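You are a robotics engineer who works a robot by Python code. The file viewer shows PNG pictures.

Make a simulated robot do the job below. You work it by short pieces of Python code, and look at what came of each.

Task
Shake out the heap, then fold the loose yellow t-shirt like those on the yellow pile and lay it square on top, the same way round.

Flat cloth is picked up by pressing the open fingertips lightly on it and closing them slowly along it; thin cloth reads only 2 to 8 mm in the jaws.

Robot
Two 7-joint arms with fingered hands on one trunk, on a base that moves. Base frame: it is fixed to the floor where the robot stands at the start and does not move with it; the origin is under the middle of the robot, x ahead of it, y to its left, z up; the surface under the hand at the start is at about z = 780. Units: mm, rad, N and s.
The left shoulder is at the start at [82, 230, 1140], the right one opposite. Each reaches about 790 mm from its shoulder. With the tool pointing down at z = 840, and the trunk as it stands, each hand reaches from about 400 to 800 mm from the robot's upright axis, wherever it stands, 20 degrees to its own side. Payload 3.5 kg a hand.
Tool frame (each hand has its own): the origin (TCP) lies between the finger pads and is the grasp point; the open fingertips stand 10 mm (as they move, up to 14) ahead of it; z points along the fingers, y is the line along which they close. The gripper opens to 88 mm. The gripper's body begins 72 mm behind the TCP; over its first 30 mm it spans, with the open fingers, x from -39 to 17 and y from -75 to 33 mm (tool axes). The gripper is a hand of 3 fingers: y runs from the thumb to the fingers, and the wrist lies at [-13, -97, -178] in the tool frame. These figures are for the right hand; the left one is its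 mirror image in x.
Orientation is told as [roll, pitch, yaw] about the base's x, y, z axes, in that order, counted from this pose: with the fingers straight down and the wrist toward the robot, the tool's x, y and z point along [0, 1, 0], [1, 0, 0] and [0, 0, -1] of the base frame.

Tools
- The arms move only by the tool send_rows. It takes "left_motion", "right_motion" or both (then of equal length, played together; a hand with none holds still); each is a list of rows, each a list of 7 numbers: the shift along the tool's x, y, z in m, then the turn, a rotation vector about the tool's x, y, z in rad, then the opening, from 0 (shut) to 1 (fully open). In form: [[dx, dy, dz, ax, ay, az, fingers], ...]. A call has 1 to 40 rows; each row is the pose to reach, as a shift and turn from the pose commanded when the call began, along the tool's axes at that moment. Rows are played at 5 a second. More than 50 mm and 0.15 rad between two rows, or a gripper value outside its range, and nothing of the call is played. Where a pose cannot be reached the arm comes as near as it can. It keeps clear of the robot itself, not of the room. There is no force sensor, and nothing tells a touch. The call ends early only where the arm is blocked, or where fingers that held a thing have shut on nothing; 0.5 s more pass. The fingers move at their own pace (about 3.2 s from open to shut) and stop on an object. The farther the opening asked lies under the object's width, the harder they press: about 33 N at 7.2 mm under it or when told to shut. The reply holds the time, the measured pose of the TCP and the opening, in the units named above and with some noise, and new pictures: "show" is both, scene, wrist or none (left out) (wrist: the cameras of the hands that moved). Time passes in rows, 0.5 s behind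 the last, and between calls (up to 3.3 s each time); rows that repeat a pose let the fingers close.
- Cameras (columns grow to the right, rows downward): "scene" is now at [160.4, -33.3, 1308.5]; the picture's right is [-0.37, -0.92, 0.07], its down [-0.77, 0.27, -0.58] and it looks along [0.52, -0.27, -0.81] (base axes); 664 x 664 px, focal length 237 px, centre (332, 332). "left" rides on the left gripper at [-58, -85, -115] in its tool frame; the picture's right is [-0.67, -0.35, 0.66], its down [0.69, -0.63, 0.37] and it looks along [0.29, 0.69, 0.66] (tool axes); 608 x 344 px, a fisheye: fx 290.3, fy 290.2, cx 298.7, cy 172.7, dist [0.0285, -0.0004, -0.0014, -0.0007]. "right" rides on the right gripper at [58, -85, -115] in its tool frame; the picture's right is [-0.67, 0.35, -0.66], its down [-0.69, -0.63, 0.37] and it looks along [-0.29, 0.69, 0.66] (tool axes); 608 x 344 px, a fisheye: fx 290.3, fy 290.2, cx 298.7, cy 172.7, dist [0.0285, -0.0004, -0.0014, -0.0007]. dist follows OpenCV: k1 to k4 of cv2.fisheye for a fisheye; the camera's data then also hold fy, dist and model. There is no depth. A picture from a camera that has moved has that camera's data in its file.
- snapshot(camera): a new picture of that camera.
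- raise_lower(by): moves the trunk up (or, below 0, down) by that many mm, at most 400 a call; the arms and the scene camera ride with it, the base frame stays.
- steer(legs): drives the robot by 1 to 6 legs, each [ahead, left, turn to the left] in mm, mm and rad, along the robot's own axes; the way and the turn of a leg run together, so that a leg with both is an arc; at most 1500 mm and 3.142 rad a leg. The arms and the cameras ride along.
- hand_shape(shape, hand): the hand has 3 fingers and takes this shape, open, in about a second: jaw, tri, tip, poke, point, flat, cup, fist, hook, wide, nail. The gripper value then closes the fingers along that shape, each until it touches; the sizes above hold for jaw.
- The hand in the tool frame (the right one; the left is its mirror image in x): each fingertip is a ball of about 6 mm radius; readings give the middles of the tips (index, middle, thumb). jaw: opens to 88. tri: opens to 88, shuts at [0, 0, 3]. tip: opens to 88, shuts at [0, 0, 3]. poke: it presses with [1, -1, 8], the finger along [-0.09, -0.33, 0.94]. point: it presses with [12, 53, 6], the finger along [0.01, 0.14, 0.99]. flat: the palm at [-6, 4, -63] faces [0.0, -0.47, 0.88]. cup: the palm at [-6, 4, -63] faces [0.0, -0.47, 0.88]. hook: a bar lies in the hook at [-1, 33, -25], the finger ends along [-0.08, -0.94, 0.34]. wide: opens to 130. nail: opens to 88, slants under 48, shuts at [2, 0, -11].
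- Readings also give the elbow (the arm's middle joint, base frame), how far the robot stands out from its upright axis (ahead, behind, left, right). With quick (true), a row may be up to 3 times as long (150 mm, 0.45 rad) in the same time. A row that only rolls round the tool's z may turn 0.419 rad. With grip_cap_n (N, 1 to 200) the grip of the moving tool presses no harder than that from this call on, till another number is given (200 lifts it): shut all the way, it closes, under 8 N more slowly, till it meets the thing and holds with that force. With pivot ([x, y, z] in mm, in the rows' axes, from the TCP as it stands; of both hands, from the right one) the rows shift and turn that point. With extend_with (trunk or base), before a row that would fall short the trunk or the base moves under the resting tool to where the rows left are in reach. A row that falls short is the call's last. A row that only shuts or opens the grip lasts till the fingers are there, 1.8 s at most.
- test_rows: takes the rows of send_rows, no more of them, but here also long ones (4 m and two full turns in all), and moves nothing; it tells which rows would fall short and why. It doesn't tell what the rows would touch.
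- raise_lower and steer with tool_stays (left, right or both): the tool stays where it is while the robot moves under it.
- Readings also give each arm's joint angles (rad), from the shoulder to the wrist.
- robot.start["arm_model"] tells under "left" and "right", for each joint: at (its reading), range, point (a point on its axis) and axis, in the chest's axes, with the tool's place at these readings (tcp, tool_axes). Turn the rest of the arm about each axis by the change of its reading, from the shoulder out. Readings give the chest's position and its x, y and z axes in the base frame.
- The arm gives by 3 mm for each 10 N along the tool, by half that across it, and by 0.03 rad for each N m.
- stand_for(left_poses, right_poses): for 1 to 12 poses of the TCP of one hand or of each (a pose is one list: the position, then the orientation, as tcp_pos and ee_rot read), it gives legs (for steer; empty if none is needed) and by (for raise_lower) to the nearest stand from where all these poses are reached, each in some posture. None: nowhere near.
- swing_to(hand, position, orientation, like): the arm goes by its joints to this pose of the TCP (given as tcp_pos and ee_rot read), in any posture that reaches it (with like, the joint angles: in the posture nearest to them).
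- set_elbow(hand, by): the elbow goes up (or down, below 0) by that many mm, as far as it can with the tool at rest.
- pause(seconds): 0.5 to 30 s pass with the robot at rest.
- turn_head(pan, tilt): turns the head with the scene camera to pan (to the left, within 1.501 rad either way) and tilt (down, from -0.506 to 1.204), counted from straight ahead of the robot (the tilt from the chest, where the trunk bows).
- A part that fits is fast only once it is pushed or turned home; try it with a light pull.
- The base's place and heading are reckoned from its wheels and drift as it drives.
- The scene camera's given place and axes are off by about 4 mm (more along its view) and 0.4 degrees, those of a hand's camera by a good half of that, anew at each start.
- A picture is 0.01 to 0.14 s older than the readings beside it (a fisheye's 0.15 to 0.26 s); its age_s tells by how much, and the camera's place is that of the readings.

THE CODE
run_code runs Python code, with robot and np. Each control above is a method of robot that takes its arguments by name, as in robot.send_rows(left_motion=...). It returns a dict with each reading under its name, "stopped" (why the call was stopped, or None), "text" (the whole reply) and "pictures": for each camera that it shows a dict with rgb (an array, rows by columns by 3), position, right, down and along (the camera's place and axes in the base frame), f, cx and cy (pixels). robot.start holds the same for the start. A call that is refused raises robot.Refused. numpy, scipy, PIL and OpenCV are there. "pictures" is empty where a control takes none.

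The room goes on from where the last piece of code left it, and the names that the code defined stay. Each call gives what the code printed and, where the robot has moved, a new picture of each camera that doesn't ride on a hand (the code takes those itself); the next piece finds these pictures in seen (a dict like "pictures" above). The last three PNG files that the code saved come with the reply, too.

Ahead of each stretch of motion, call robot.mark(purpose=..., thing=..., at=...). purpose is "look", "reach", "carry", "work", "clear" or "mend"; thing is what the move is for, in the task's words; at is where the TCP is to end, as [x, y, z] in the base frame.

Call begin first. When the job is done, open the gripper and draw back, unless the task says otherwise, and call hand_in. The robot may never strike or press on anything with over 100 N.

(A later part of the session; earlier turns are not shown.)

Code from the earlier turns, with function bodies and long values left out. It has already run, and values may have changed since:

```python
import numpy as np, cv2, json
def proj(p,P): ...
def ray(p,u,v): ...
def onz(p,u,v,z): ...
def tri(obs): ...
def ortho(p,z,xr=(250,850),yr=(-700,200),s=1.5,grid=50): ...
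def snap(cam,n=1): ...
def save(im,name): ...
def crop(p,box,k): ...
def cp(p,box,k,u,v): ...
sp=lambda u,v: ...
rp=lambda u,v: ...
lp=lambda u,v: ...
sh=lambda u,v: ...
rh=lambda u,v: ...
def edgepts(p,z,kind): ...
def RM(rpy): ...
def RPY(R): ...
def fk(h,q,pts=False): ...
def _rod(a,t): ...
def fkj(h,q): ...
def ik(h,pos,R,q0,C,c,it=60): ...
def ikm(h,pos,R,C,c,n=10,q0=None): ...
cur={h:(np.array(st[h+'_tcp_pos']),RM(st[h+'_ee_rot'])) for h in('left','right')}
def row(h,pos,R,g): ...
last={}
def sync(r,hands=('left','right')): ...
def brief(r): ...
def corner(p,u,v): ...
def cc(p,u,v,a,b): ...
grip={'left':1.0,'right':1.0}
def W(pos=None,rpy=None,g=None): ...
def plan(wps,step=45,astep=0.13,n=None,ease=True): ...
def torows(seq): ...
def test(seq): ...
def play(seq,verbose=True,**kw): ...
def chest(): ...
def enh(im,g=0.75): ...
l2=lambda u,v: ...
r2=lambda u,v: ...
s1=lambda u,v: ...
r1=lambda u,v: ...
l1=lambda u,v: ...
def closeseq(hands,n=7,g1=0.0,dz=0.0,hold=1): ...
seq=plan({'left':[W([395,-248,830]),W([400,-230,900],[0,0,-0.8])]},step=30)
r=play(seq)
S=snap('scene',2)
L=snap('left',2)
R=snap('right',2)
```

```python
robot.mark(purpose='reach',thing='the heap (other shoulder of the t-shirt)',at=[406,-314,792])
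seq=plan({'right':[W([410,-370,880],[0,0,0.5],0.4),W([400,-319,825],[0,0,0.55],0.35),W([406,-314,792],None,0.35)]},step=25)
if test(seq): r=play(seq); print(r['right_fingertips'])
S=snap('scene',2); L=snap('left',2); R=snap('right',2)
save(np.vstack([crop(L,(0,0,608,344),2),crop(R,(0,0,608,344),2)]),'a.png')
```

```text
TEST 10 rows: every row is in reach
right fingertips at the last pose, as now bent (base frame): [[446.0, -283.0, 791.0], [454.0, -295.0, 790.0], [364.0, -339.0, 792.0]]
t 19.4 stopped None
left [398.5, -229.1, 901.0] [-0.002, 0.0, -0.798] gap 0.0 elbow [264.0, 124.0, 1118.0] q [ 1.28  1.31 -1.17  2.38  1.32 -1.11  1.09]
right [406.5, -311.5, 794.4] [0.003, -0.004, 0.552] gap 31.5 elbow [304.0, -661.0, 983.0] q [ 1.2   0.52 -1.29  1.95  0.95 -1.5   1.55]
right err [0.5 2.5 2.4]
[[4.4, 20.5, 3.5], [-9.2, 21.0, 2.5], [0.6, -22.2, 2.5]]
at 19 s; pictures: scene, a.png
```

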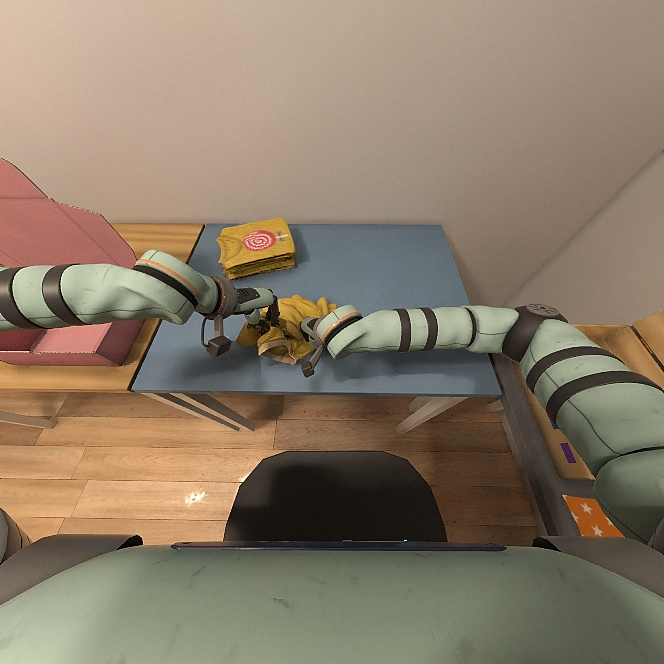

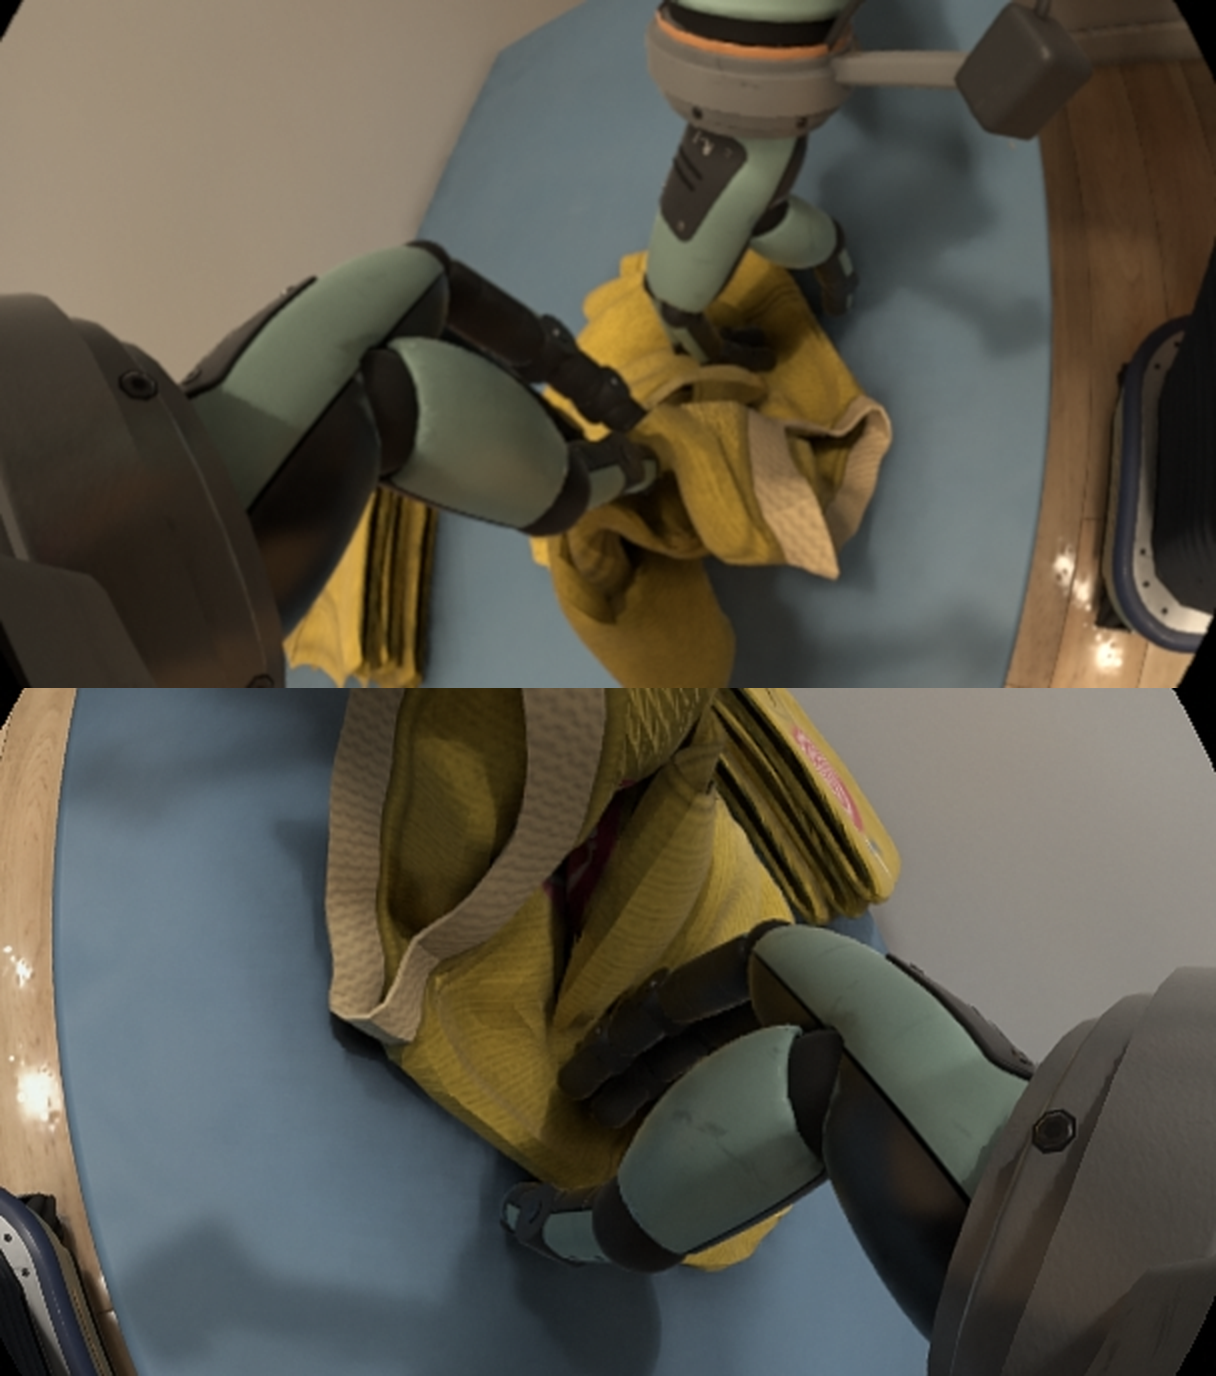

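```python
def looks(n=2):
    global S,L,R
    S=snap('scene',n); L=snap('left',n); R=snap('right',n)
def both(): return np.vstack([crop(L,(0,0,608,344),2),crop(R,(0,0,608,344),2)])
r=play(closeseq(['right'],n=4,hold=1)); print(r['right_fingertips'])
robot.mark(purpose='work',thing='the heap (lift it to shake it out)',at=[450,-530,1230])
seq=plan({'left':[W([402,-230,920]),W([430,-270,1040],[0,0,-0.4]),W([465,-335,1230],[0,-0.3,-0.3])],
          'right':[W([404,-322,840]),W([420,-440,1020],[0,0,0.3]),W([455,-530,1230],[0,-0.3,0.2])]},step=40)
if test(seq): r=play(seq)
looks(); save(both(),'a.png'); save(crop(S,(200,60,500,420),3.5),'b.png')
```

```text
t 22.6 stopped None
left [398.6, -228.9, 901.1] [-0.002, 0.0, -0.798] gap 0.0 elbow [264.0, 124.0, 1118.0] q [ 1.28  1.31 -1.17  2.38  1.32 -1.11  1.09]
right [406.1, -313.2, 792.8] [0.004, 0.0, 0.551] gap 2.1 elbow [304.0, -662.0, 983.0] q [ 1.2   0.52 -1.29  1.95  0.95 -1.5   1.55]
right err [0.1 0.8 0.8]
[[6.4, 7.2, 2.5], [-10.5, 2.3, -0.5], [0.9, -1.0, -0.6]]
TEST 13 rows: every row is in reach
left fingertips at the last pose, as now bent (base frame): [[470.0, -341.0, 1230.0], [471.0, -324.0, 1232.0], [459.0, -334.0, 1228.0]]
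right fingertips at the last pose, as now bent (base frame): [[462.0, -524.0, 1229.0], [459.0, -541.0, 1230.0], [454.0, -530.0, 1230.0]]
t 26.5 stopped None
left [463.9, -333.6, 1231.8] [0.0, -0.302, -0.3] gap 0.0 elbow [303.0, -3.0, 1294.0] q [ 2.19  1.01 -1.12  1.92  1.89 -1.77  1.77]
right [455.0, -531.7, 1229.7] [0.005, -0.298, 0.197] gap 0.3 elbow [222.0, -804.0, 1228.0] q [ 1.81  1.32 -0.73  2.03  1.97 -1.82  1.49]
left err [-1.1  1.4  1.8]
right err [ 0.  -1.7 -0.3]
at 27 s; pictures: scene, a.png, b.png
```

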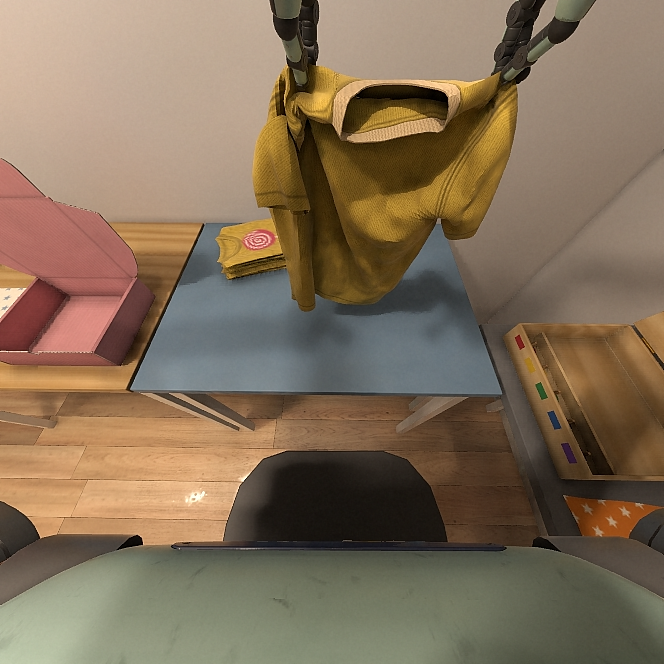

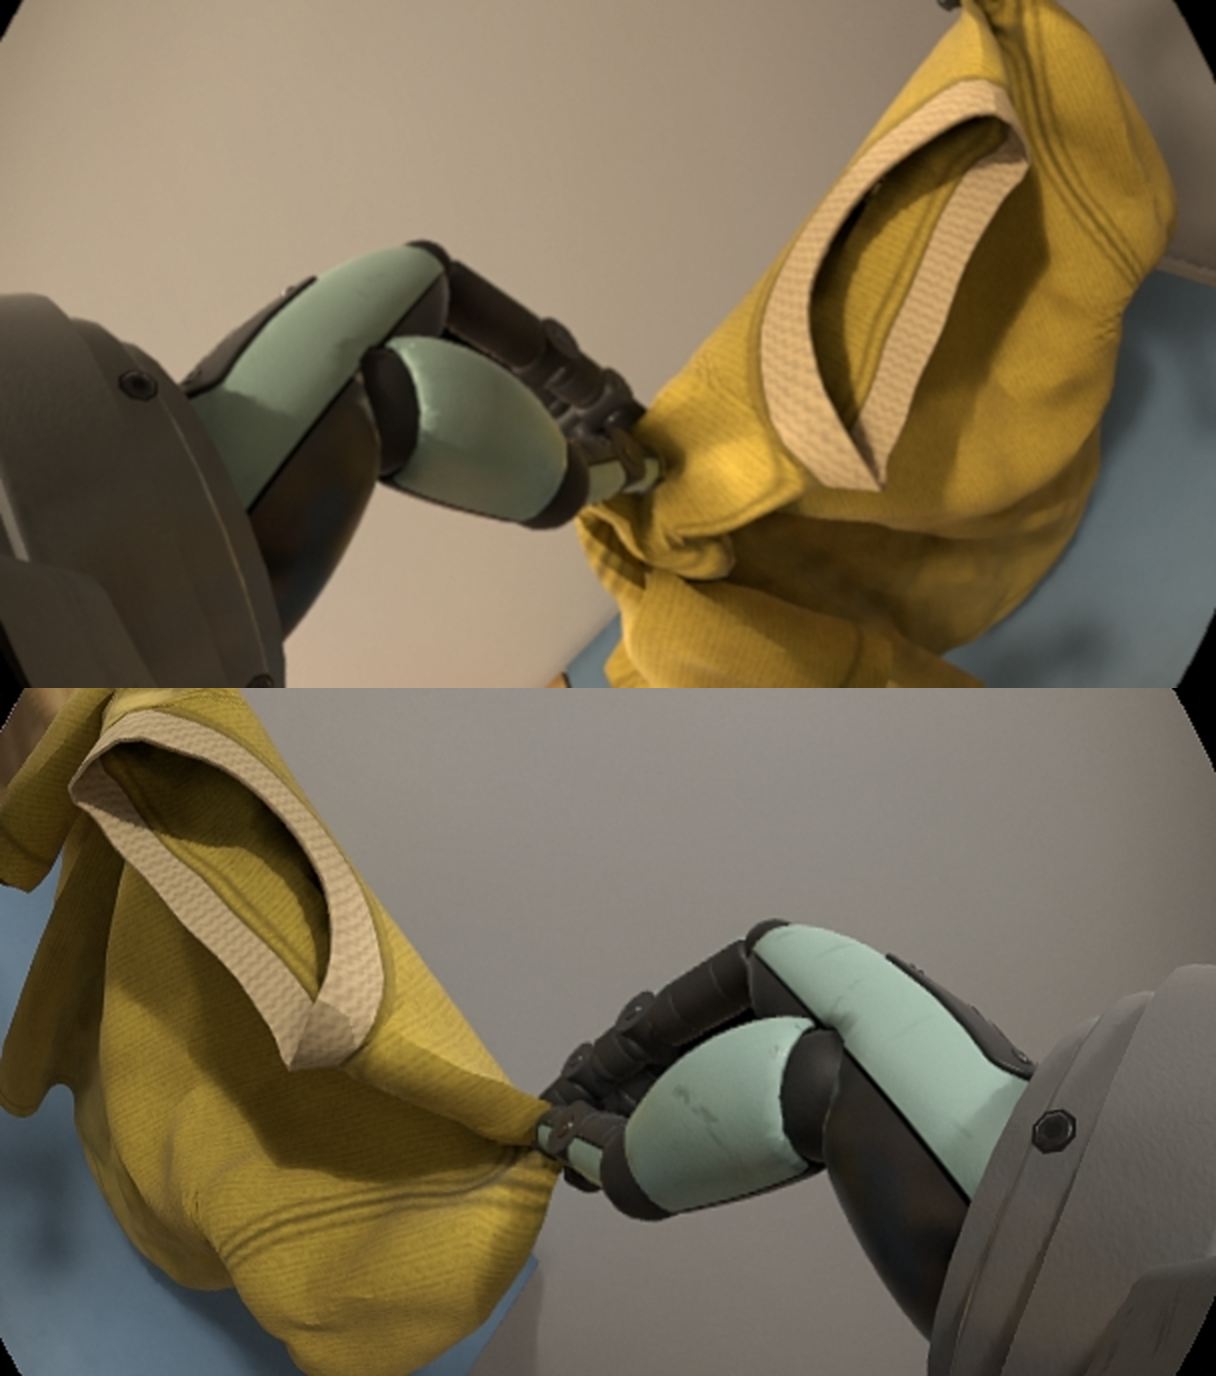

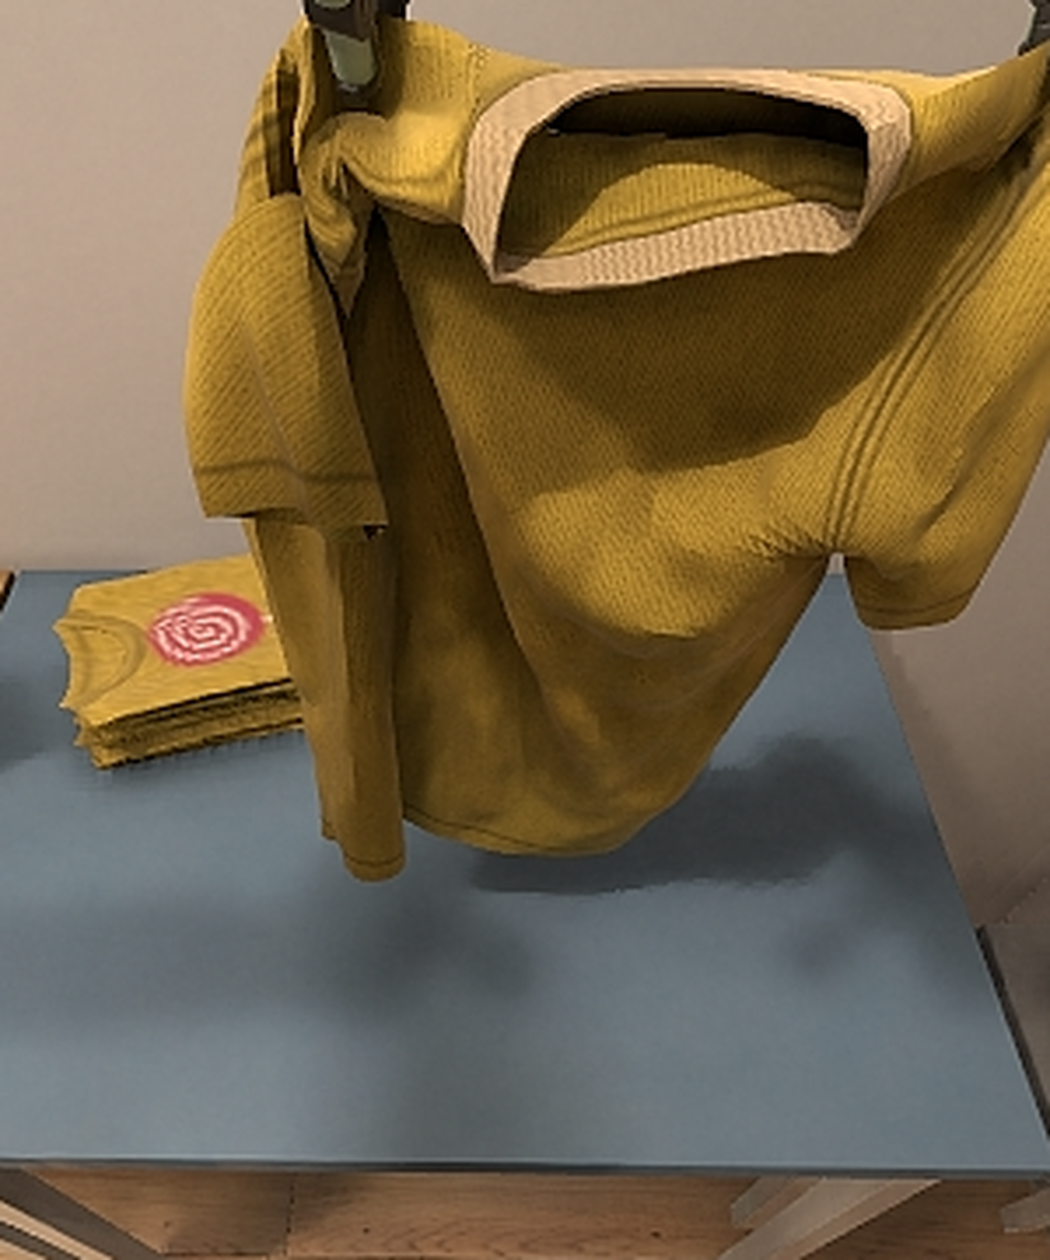

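```python
def shake(n=3,up=80,fw=35):
    seq={}
    for h in('left','right'):
        p,Rr=cur[h]; a=(p+[fw,0,up],Rr,0.); b=(p.copy(),Rr,0.)
        seq[h]=[a,a,b,b]*n
    return seq
robot.mark(purpose='work',thing='the heap (shake it out)',at=[455,-530,1230])
seq=shake()
if test(seq): r=play(seq,quick=True)
looks(); save(both(),'a.png'); save(crop(S,(200,60,540,420),3.5),'b.png')
```

```text
TEST 12 rows: every row is in reach
left fingertips at the last pose, as now bent (base frame): [[468.0, -342.0, 1229.0], [472.0, -330.0, 1230.0], [459.0, -334.0, 1228.0]]
right fingertips at the last pose, as now bent (base frame): [[463.0, -523.0, 1229.0], [452.0, -540.0, 1232.0], [454.0, -527.0, 1230.0]]
t 29.5 stopped None
left [463.8, -333.3, 1231.0] [0.0, -0.302, -0.3] gap 0.0 elbow [303.0, -2.0, 1296.0] q [ 2.19  1.01 -1.13  1.92  1.88 -1.77  1.77]
right [454.9, -531.1, 1229.0] [0.007, -0.299, 0.196] gap 0.0 elbow [223.0, -804.0, 1227.0] q [ 1.79  1.31 -0.71  2.04  1.96 -1.83  1.5 ]
left err [-1.2  1.7  1. ]
right err [-0.1 -1.1 -1. ]
at 30 s; pictures: scene, a.png, b.png
```

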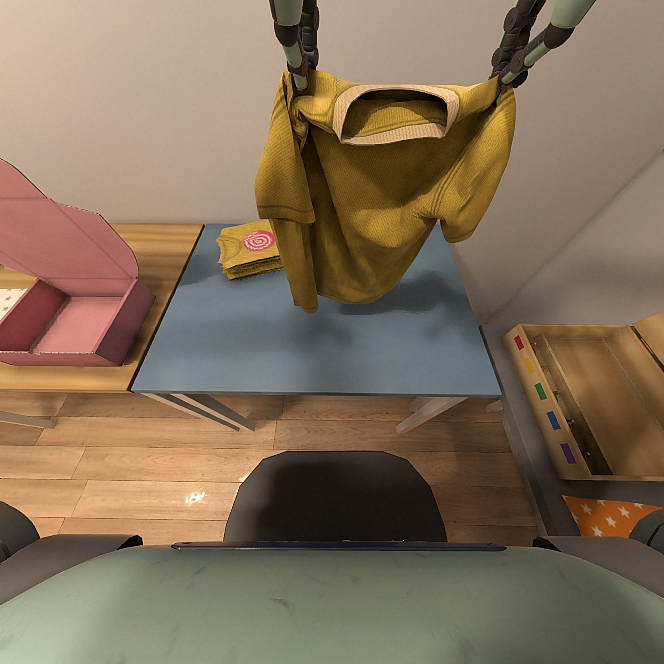

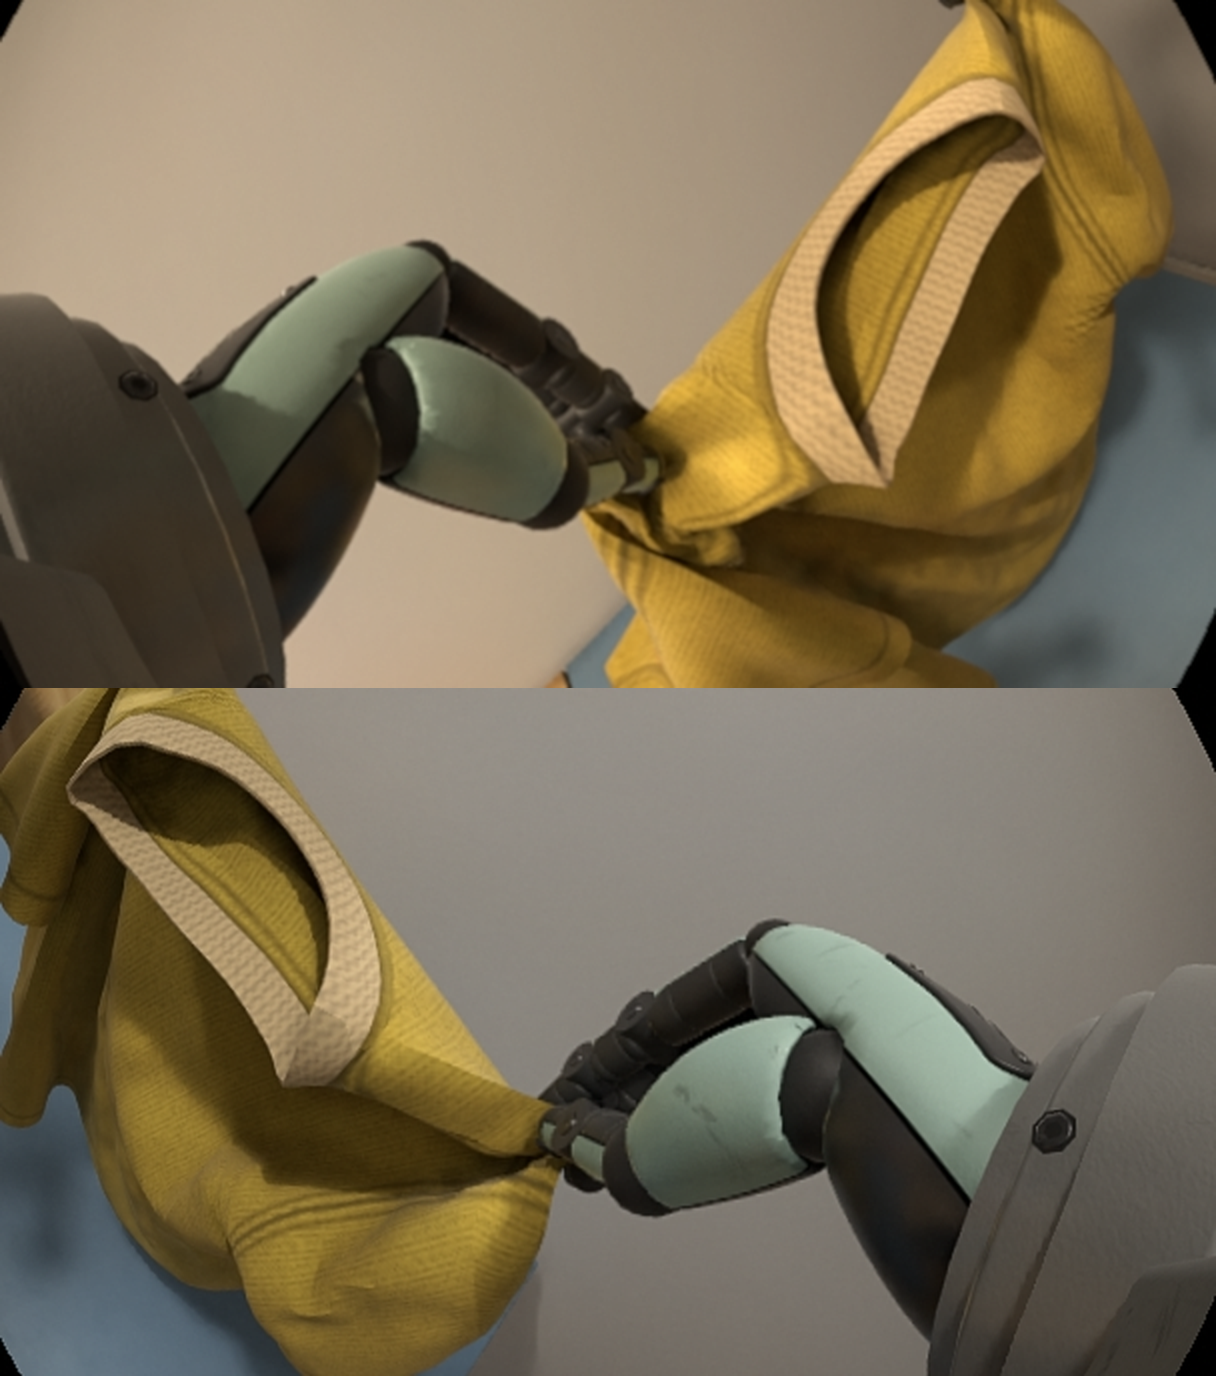

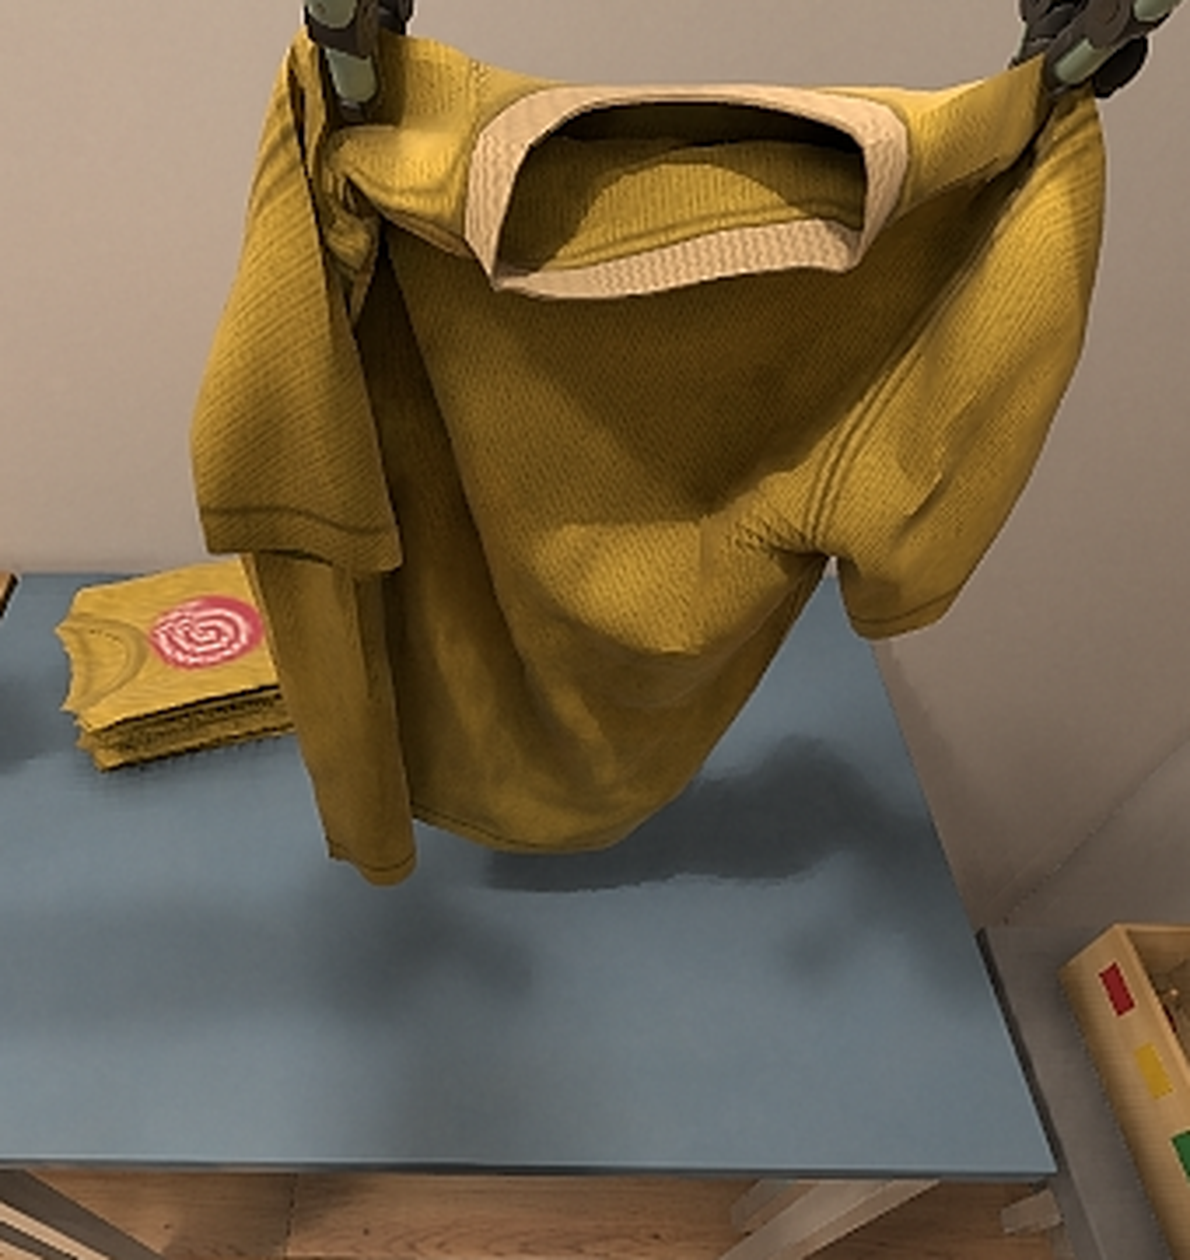

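```python
sb=lambda u,v:cp(S,(200,60),3.5,u,v)
lb=lambda u,v:(L,u/2-.5,v/2-.5); rb=lambda u,v:(R,u/2-.5,(v-688)/2-.5)
print('hemL',*tri([sb(390,883),rb(20,1125)]))
print('notch',*tri([sb(415,815),rb(62,1087)]))
print('armpitR',*tri([sb(828,553),rb(237,1243),lb(1115,292)]))
print('neckL',*tri([sb(495,290),rb(68,793),lb(887,487)]))
print('neckR',*tri([sb(858,268),rb(283,1083),lb(1042,160)]))
for x in (440,470,500): 
    d=ray(*sb(560,852)); print(S['position']+d*(x-S['position'][0])/d[0])
TH=-0.062
ex=np.array([np.cos(TH),np.sin(TH),0]); ey=np.array([-np.sin(TH),np.cos(TH),0])
def lay(yc,half,x0,x1,z0,z1,yaw=0.35,p0=0.0,p1=-0.1,n=4):
    wp={'left':[],'right':[]}
    for h,s in(('left',1),('right',-1)):
        def P(x,z): return np.array([x0,yc,0])+ex*(x-x0)+ey*s*half+[0,0,z]
        wp[h].append(W(P(x0,z0+45),[0,p0,TH-s*yaw]))
        wp[h].append(W(P(x0+15,z0),[0,p0,TH-s*yaw]))
        for i in range(1,n+1):
            u=i/n; wp[h].append(W(P(x0+15+(x1-x0-15)*u,z0+(z1-z0)*u),[0,p0+(p1-p0)*u,TH-s*yaw]))
    return wp
for x0 in (370,340):
    seq=plan(lay(-460,99,x0,720,1170,805),step=35); test(seq)
```

```text
hemL [ 443.94 -319.61  876.29] [array([0.8, 0.7]), array([ 0.1, -1.7])]
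notch [ 469.73 -332.89  917.64] [array([-1.5, -1.5]), array([-0.5,  3.4])]
armpitR [ 424.14 -494.58 1109.43] [array([-5.9, -0.3]), array([2.6, 3.3]), array([ 4.3, -4.1])]
neckL [ 410.43 -369.05 1200.78] [array([-2.3, -0.7]), array([1.7, 0.1]), array([ 4.9, -1.5])]
neckR [ 421.62 -472.82 1198.45] [array([-3.7,  1. ]), array([ 3.3, -0. ]), array([ 4. , -2.8])]
[ 440.   -421.61  908.65]
[ 470.   -428.84  869.62]
[ 500.   -436.07  830.6 ]
TEST 19 rows: left hand would fall short: row 19 (row 19: the arm is stretched; short by 25.0 mm and 0.0 rad; the last pose is in reach with the trunk moved by -100.0 mm; with extend_with the robot looks for a place from which the rows are in reach)
left fingertips at the last pose, as now bent (base frame): [[728.0, -390.0, 803.0], [733.0, -379.0, 804.0], [720.0, -381.0, 804.0]]
right fingertips at the last pose, as now bent (base frame): [[721.0, -572.0, 802.0], [711.0, -589.0, 807.0], [714.0, -577.0, 805.0]]
TEST 20 rows: left hand would fall short: row 20 (row 20: the arm is stretched; short by 24.0 mm and 0.0 rad; the last pose is in reach with the trunk moved by -100.0 mm; with extend_with the robot looks for a place from which the rows are in reach)
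left fingertips at the last pose, as now bent (base frame): [[728.0, -392.0, 803.0], [733.0, -381.0, 804.0], [720.0, -383.0, 804.0]]
right fingertips at the last pose, as now bent (base frame): [[721.0, -574.0, 802.0], [711.0, -591.0, 807.0], [714.0, -579.0, 805.0]]
at 32 s; pictures: scene
```

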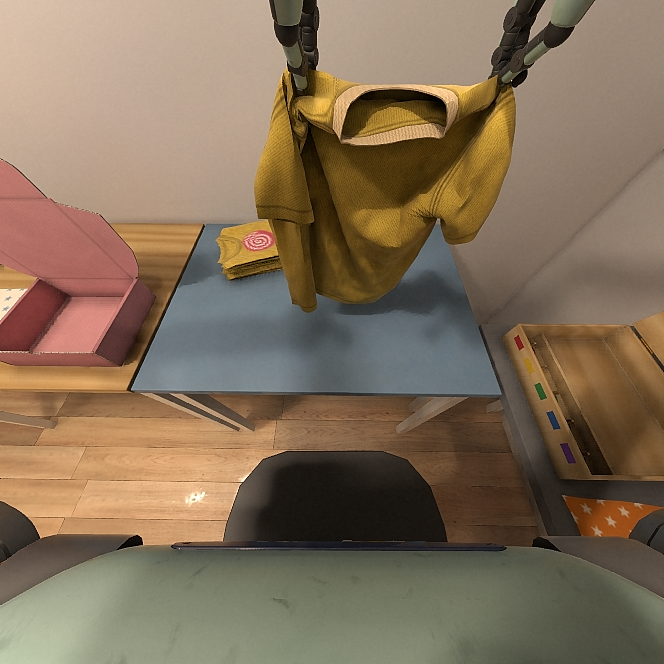

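```python
seq=plan(lay(-455,99,325,695,1135,803,yaw=0.25,p1=-0.15),step=35)
robot.mark(purpose='work',thing='the t-shirt (lay it out face down)',at=[690,-577,803])
if test(seq): r=play(seq)
looks(); save(both(),'a.png'); save(ortho(S,785,(250,900),(-780,-150),1.8),'b.png')
```

```text
TEST 20 rows: every row is in reach
left fingertips at the last pose, as now bent (base frame): [[704.0, -386.0, 802.0], [707.0, -374.0, 803.0], [695.0, -378.0, 802.0]]
right fingertips at the last pose, as now bent (base frame): [[697.0, -569.0, 800.0], [685.0, -585.0, 805.0], [689.0, -573.0, 803.0]]
t 36.7 stopped None
left [700.0, -378.1, 805.2] [0.003, -0.145, -0.314] gap 0.0 elbow [359.0, -164.0, 1044.0] q [ 1.5   0.24 -1.34  0.62  1.15 -0.74  0.92]
right [688.2, -576.9, 802.4] [0.002, -0.154, 0.185] gap 0.0 elbow [298.0, -708.0, 1010.0] q [ 1.19  0.68 -0.95  1.01  1.12 -0.81  0.62]
left err [-0.42  1.02  2.2 ]
right err [ 0.04 -0.16 -0.6 ]
at 37 s; pictures: scene, a.png, b.png
```

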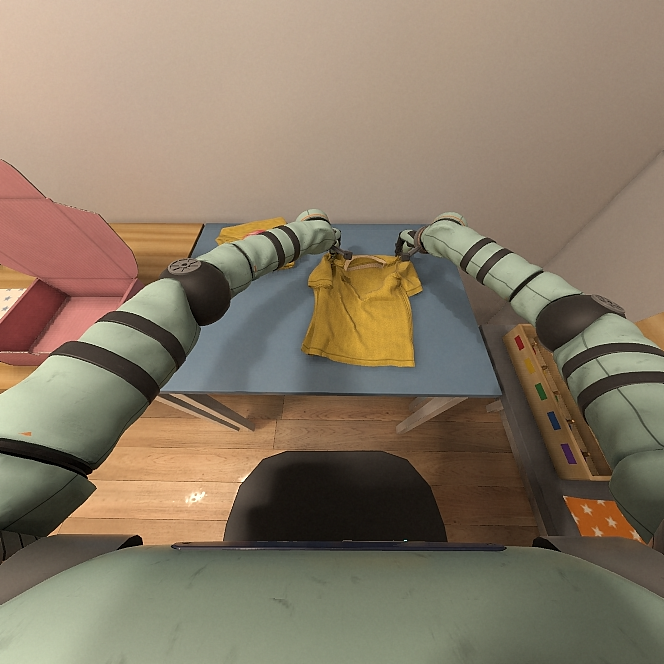

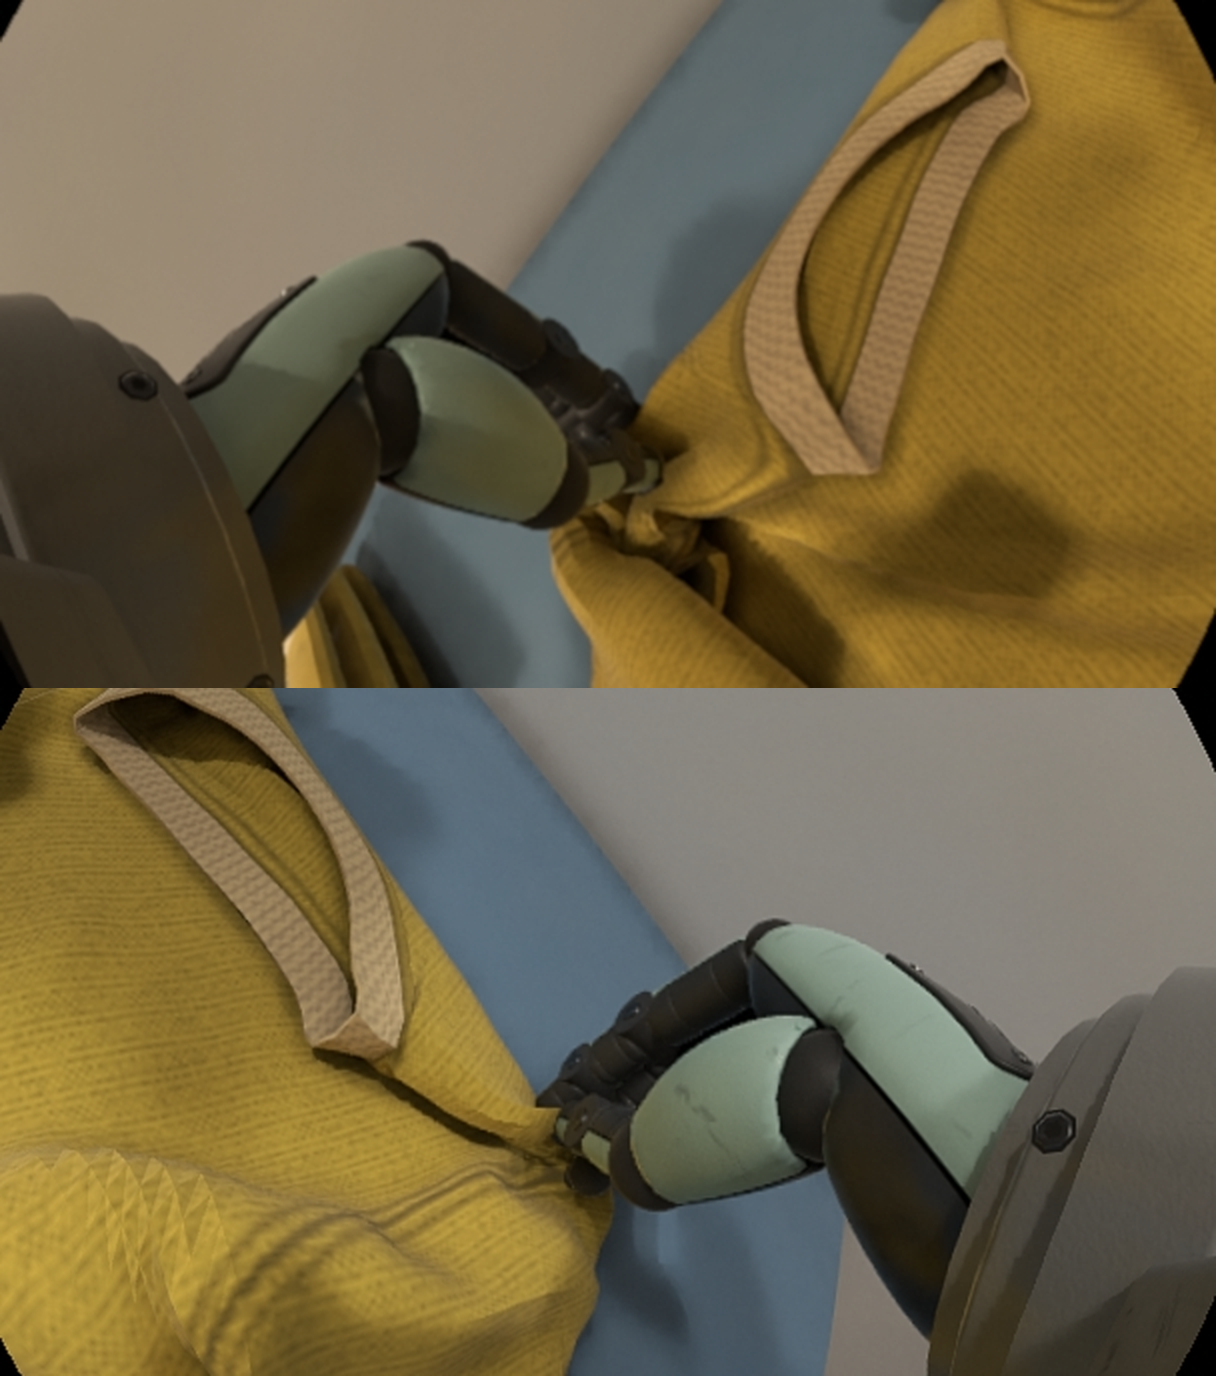

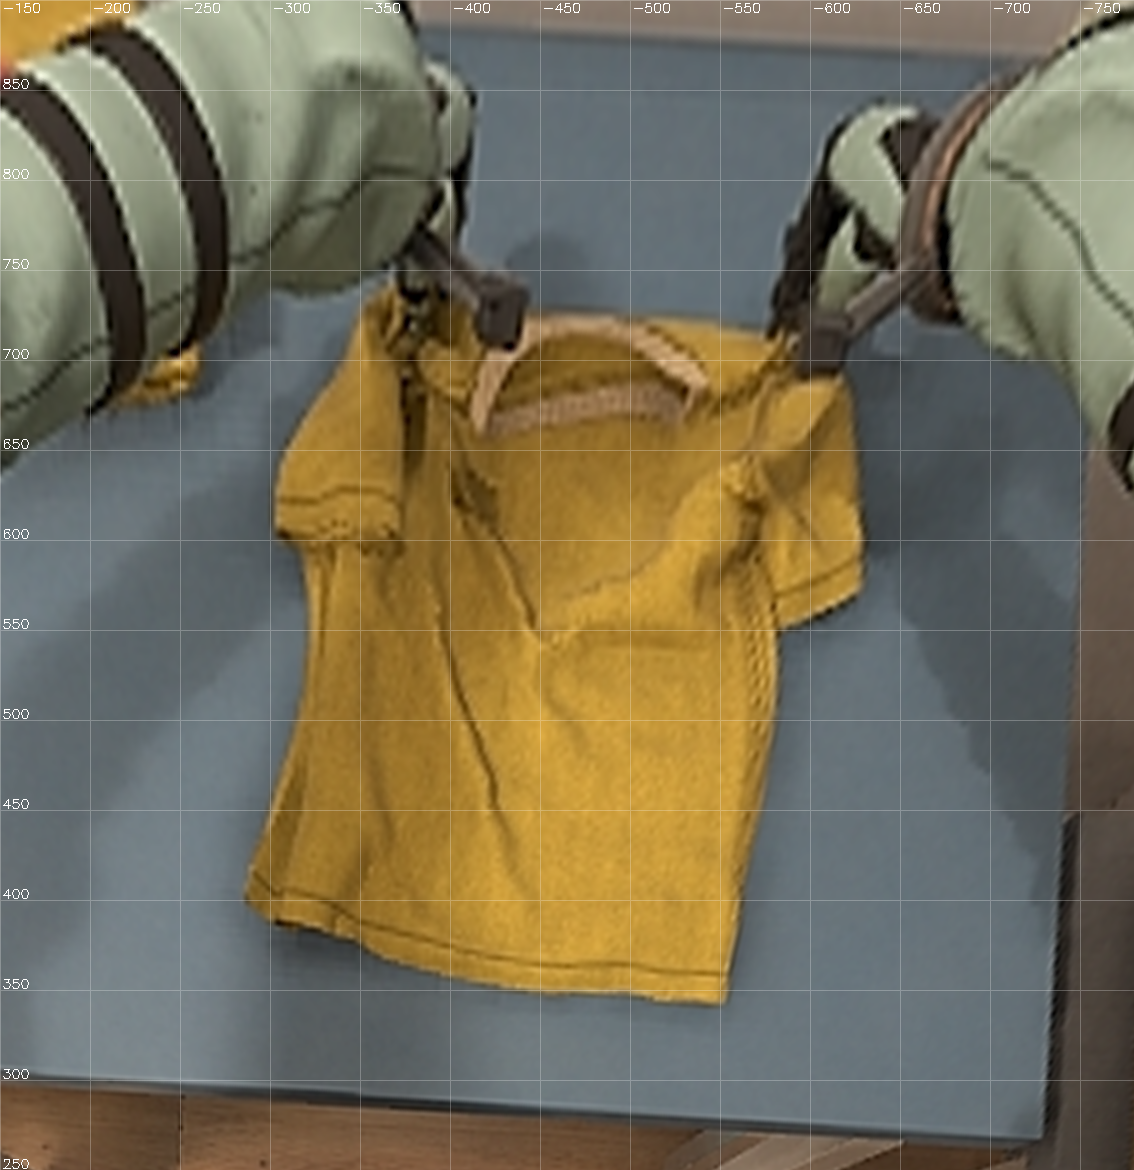

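```python
robot.mark(purpose='clear',thing='the t-shirt',at=[640,-650,930])
seq={h:[(cur[h][0]+[2*i,0,0],cur[h][1],g) for i,g in enumerate((0.12,0.24,0.36,0.36))] for h in('left','right')}
if test(seq): play(seq,verbose=False)
seq=plan({'left':[W(cur['left'][0]+[0,0,50]),W([630,-270,940],[0,-0.1,-0.35],0.4)],'right':[W(cur['right'][0]+[0,0,50]),W([620,-660,930],[0,-0.1,0.3],0.4)]},step=30)
if test(seq): r=play(seq)
looks(3); save(both(),'a.png'); save(ortho(S,785,(250,900),(-780,-150),1.8),'b.png')
```

```text
TEST 4 rows: every row is in reach
left fingertips at the last pose, as now bent (base frame): [[710.0, -386.0, 802.0], [713.0, -374.0, 803.0], [701.0, -378.0, 802.0]]
right fingertips at the last pose, as now bent (base frame): [[702.0, -569.0, 800.0], [689.0, -586.0, 805.0], [698.0, -575.0, 806.0]]
TEST 8 rows: every row is in reach
left fingertips at the last pose, as now bent (base frame): [[648.0, -281.0, 941.0], [653.0, -268.0, 940.0], [608.0, -262.0, 937.0]]
right fingertips at the last pose, as now bent (base frame): [[639.0, -649.0, 929.0], [644.0, -662.0, 929.0], [599.0, -667.0, 925.0]]
t 41.6 stopped None
left [627.3, -268.5, 941.4] [-0.003, -0.099, -0.349] gap 34.9 elbow [349.0, 14.0, 1131.0] q [ 1.58  0.91 -1.3   1.55  1.35 -1.11  1.19]
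right [619.6, -659.8, 929.4] [0.005, -0.103, 0.3] gap 35.6 elbow [241.0, -808.0, 1078.0] q [ 1.18  1.12 -0.83  1.44  1.57 -1.08  0.5 ]
left err [-2.7  1.5  1.4]
right err [-0.4  0.2 -0.6]
at 42 s; pictures: scene, a.png, b.png
```

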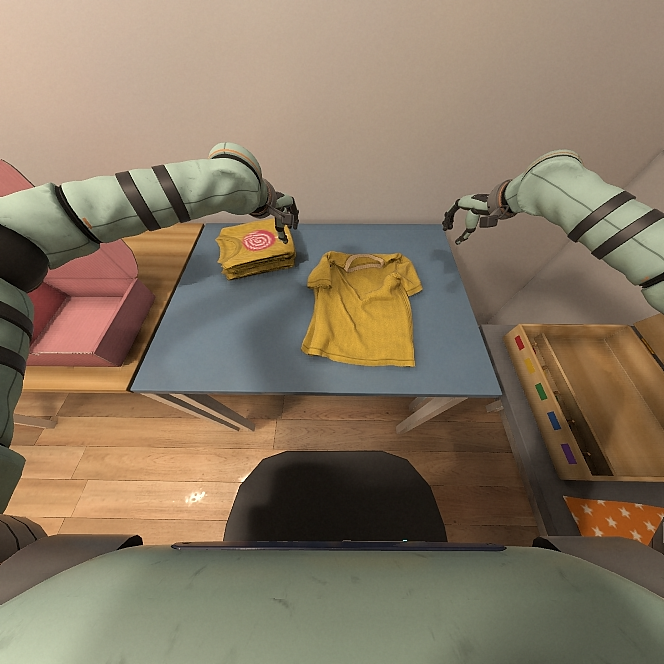

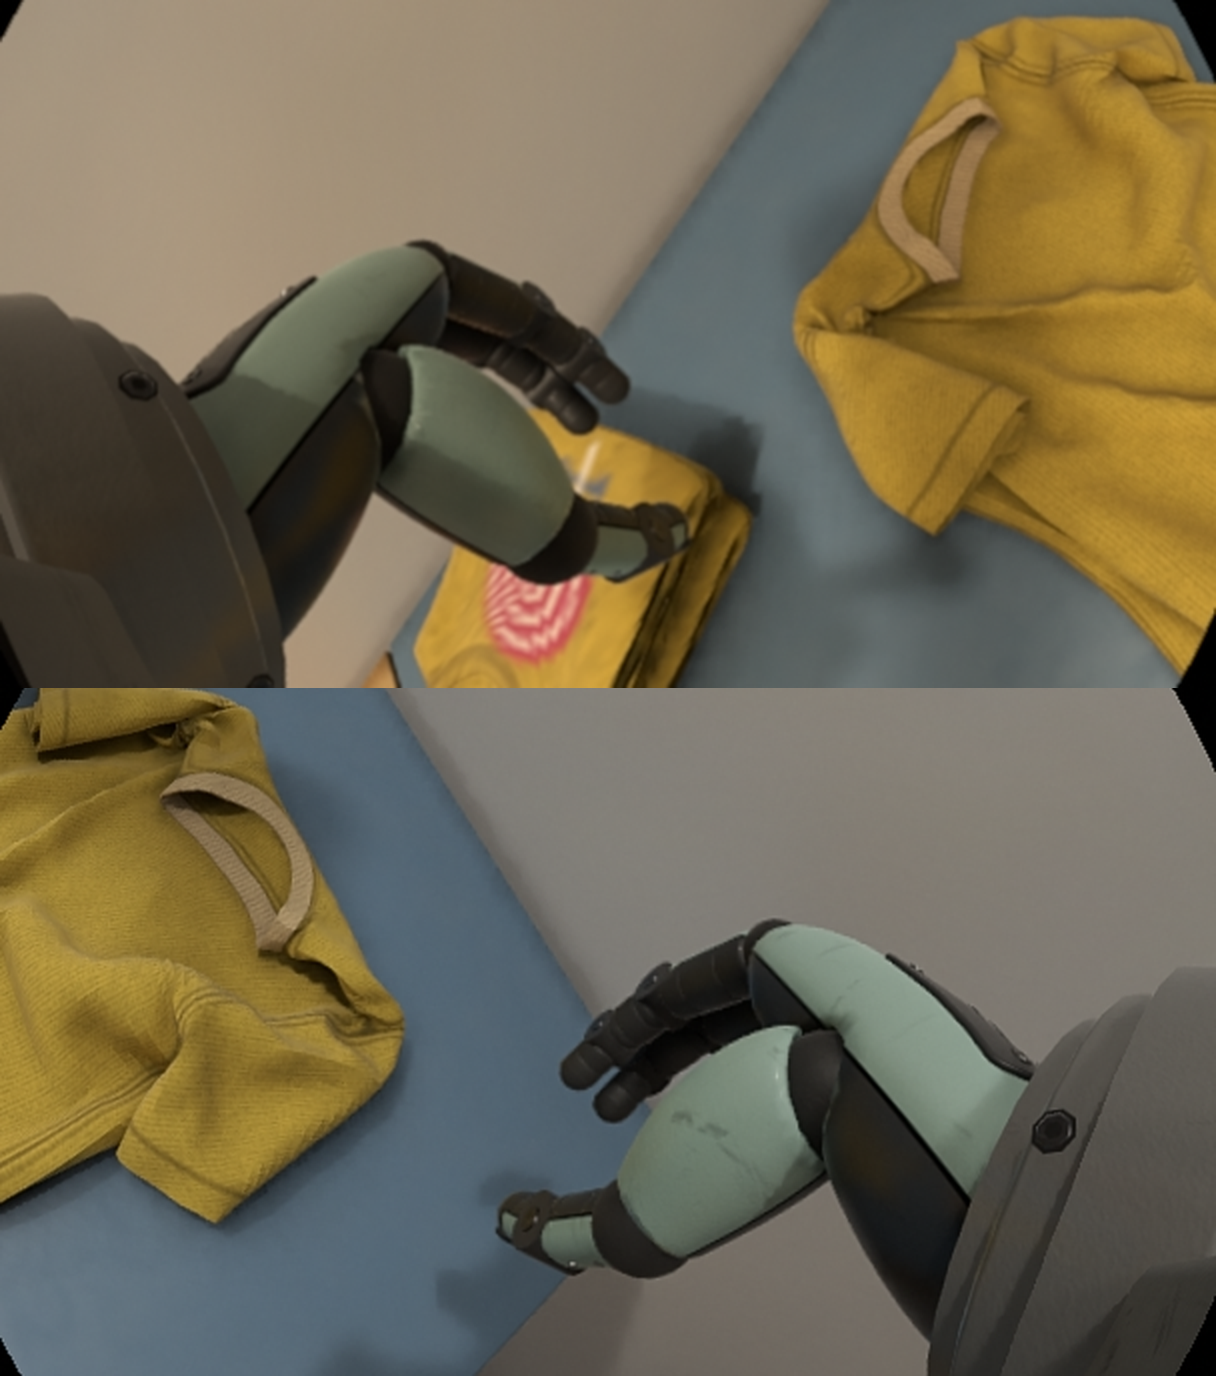

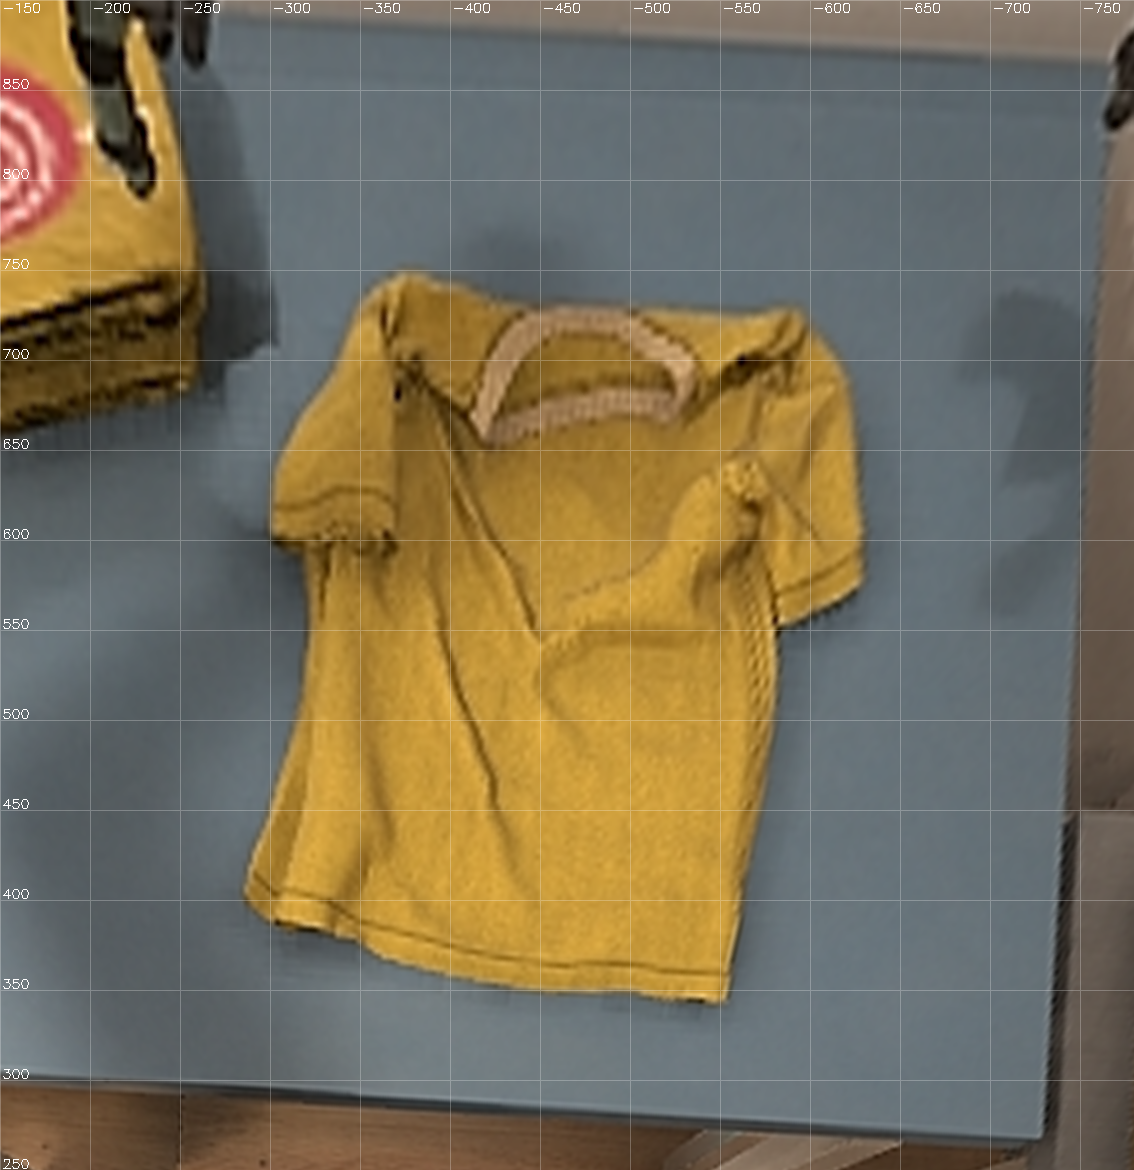

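```python
robot.mark(purpose='reach',thing='the t-shirt (hem corners)',at=[365,-585,880])
r=robot.steer(legs=[[45,-70,0]]); sync(r); print(r['robot x, y, heading'],r['stopped'])
seq=plan({'left':[W([520,-290,920],[0,0,-0.6],0.45),W([405,-270,875],[0,0,-0.95],0.45)],'right':[W([500,-650,920],[0,0,0.5],0.45),W([350,-570,875],[0,0,0.85],0.45)]},step=42)
if test(seq): r=play(seq)
looks(3); save(both(),'a.png'); save(np.hstack([ortho(p,785,(290,490),(-620,-240),1.4,20) for p in (S,L,R)]),'b.png')
```

```text
[14.0, -411.7, -0.047] None
TEST 9 rows: right hand would fall short: row 9 (row 9: joint 4 at its end (1 is at the shoulder); short by 24.0 mm and 0.052 rad; another posture of the arm reaches the last pose; with extend_with the robot looks for a place from which the rows are in reach)
left fingertips at the last pose, as now bent (base frame): [[417.0, -293.0, 871.0], [428.0, -285.0, 870.0], [394.0, -251.0, 871.0]]
right fingertips at the last pose, as now bent (base frame): [[362.0, -549.0, 871.0], [374.0, -558.0, 871.0], [335.0, -588.0, 872.0]]
at 43 s; pictures: scene, a.png, b.png
```

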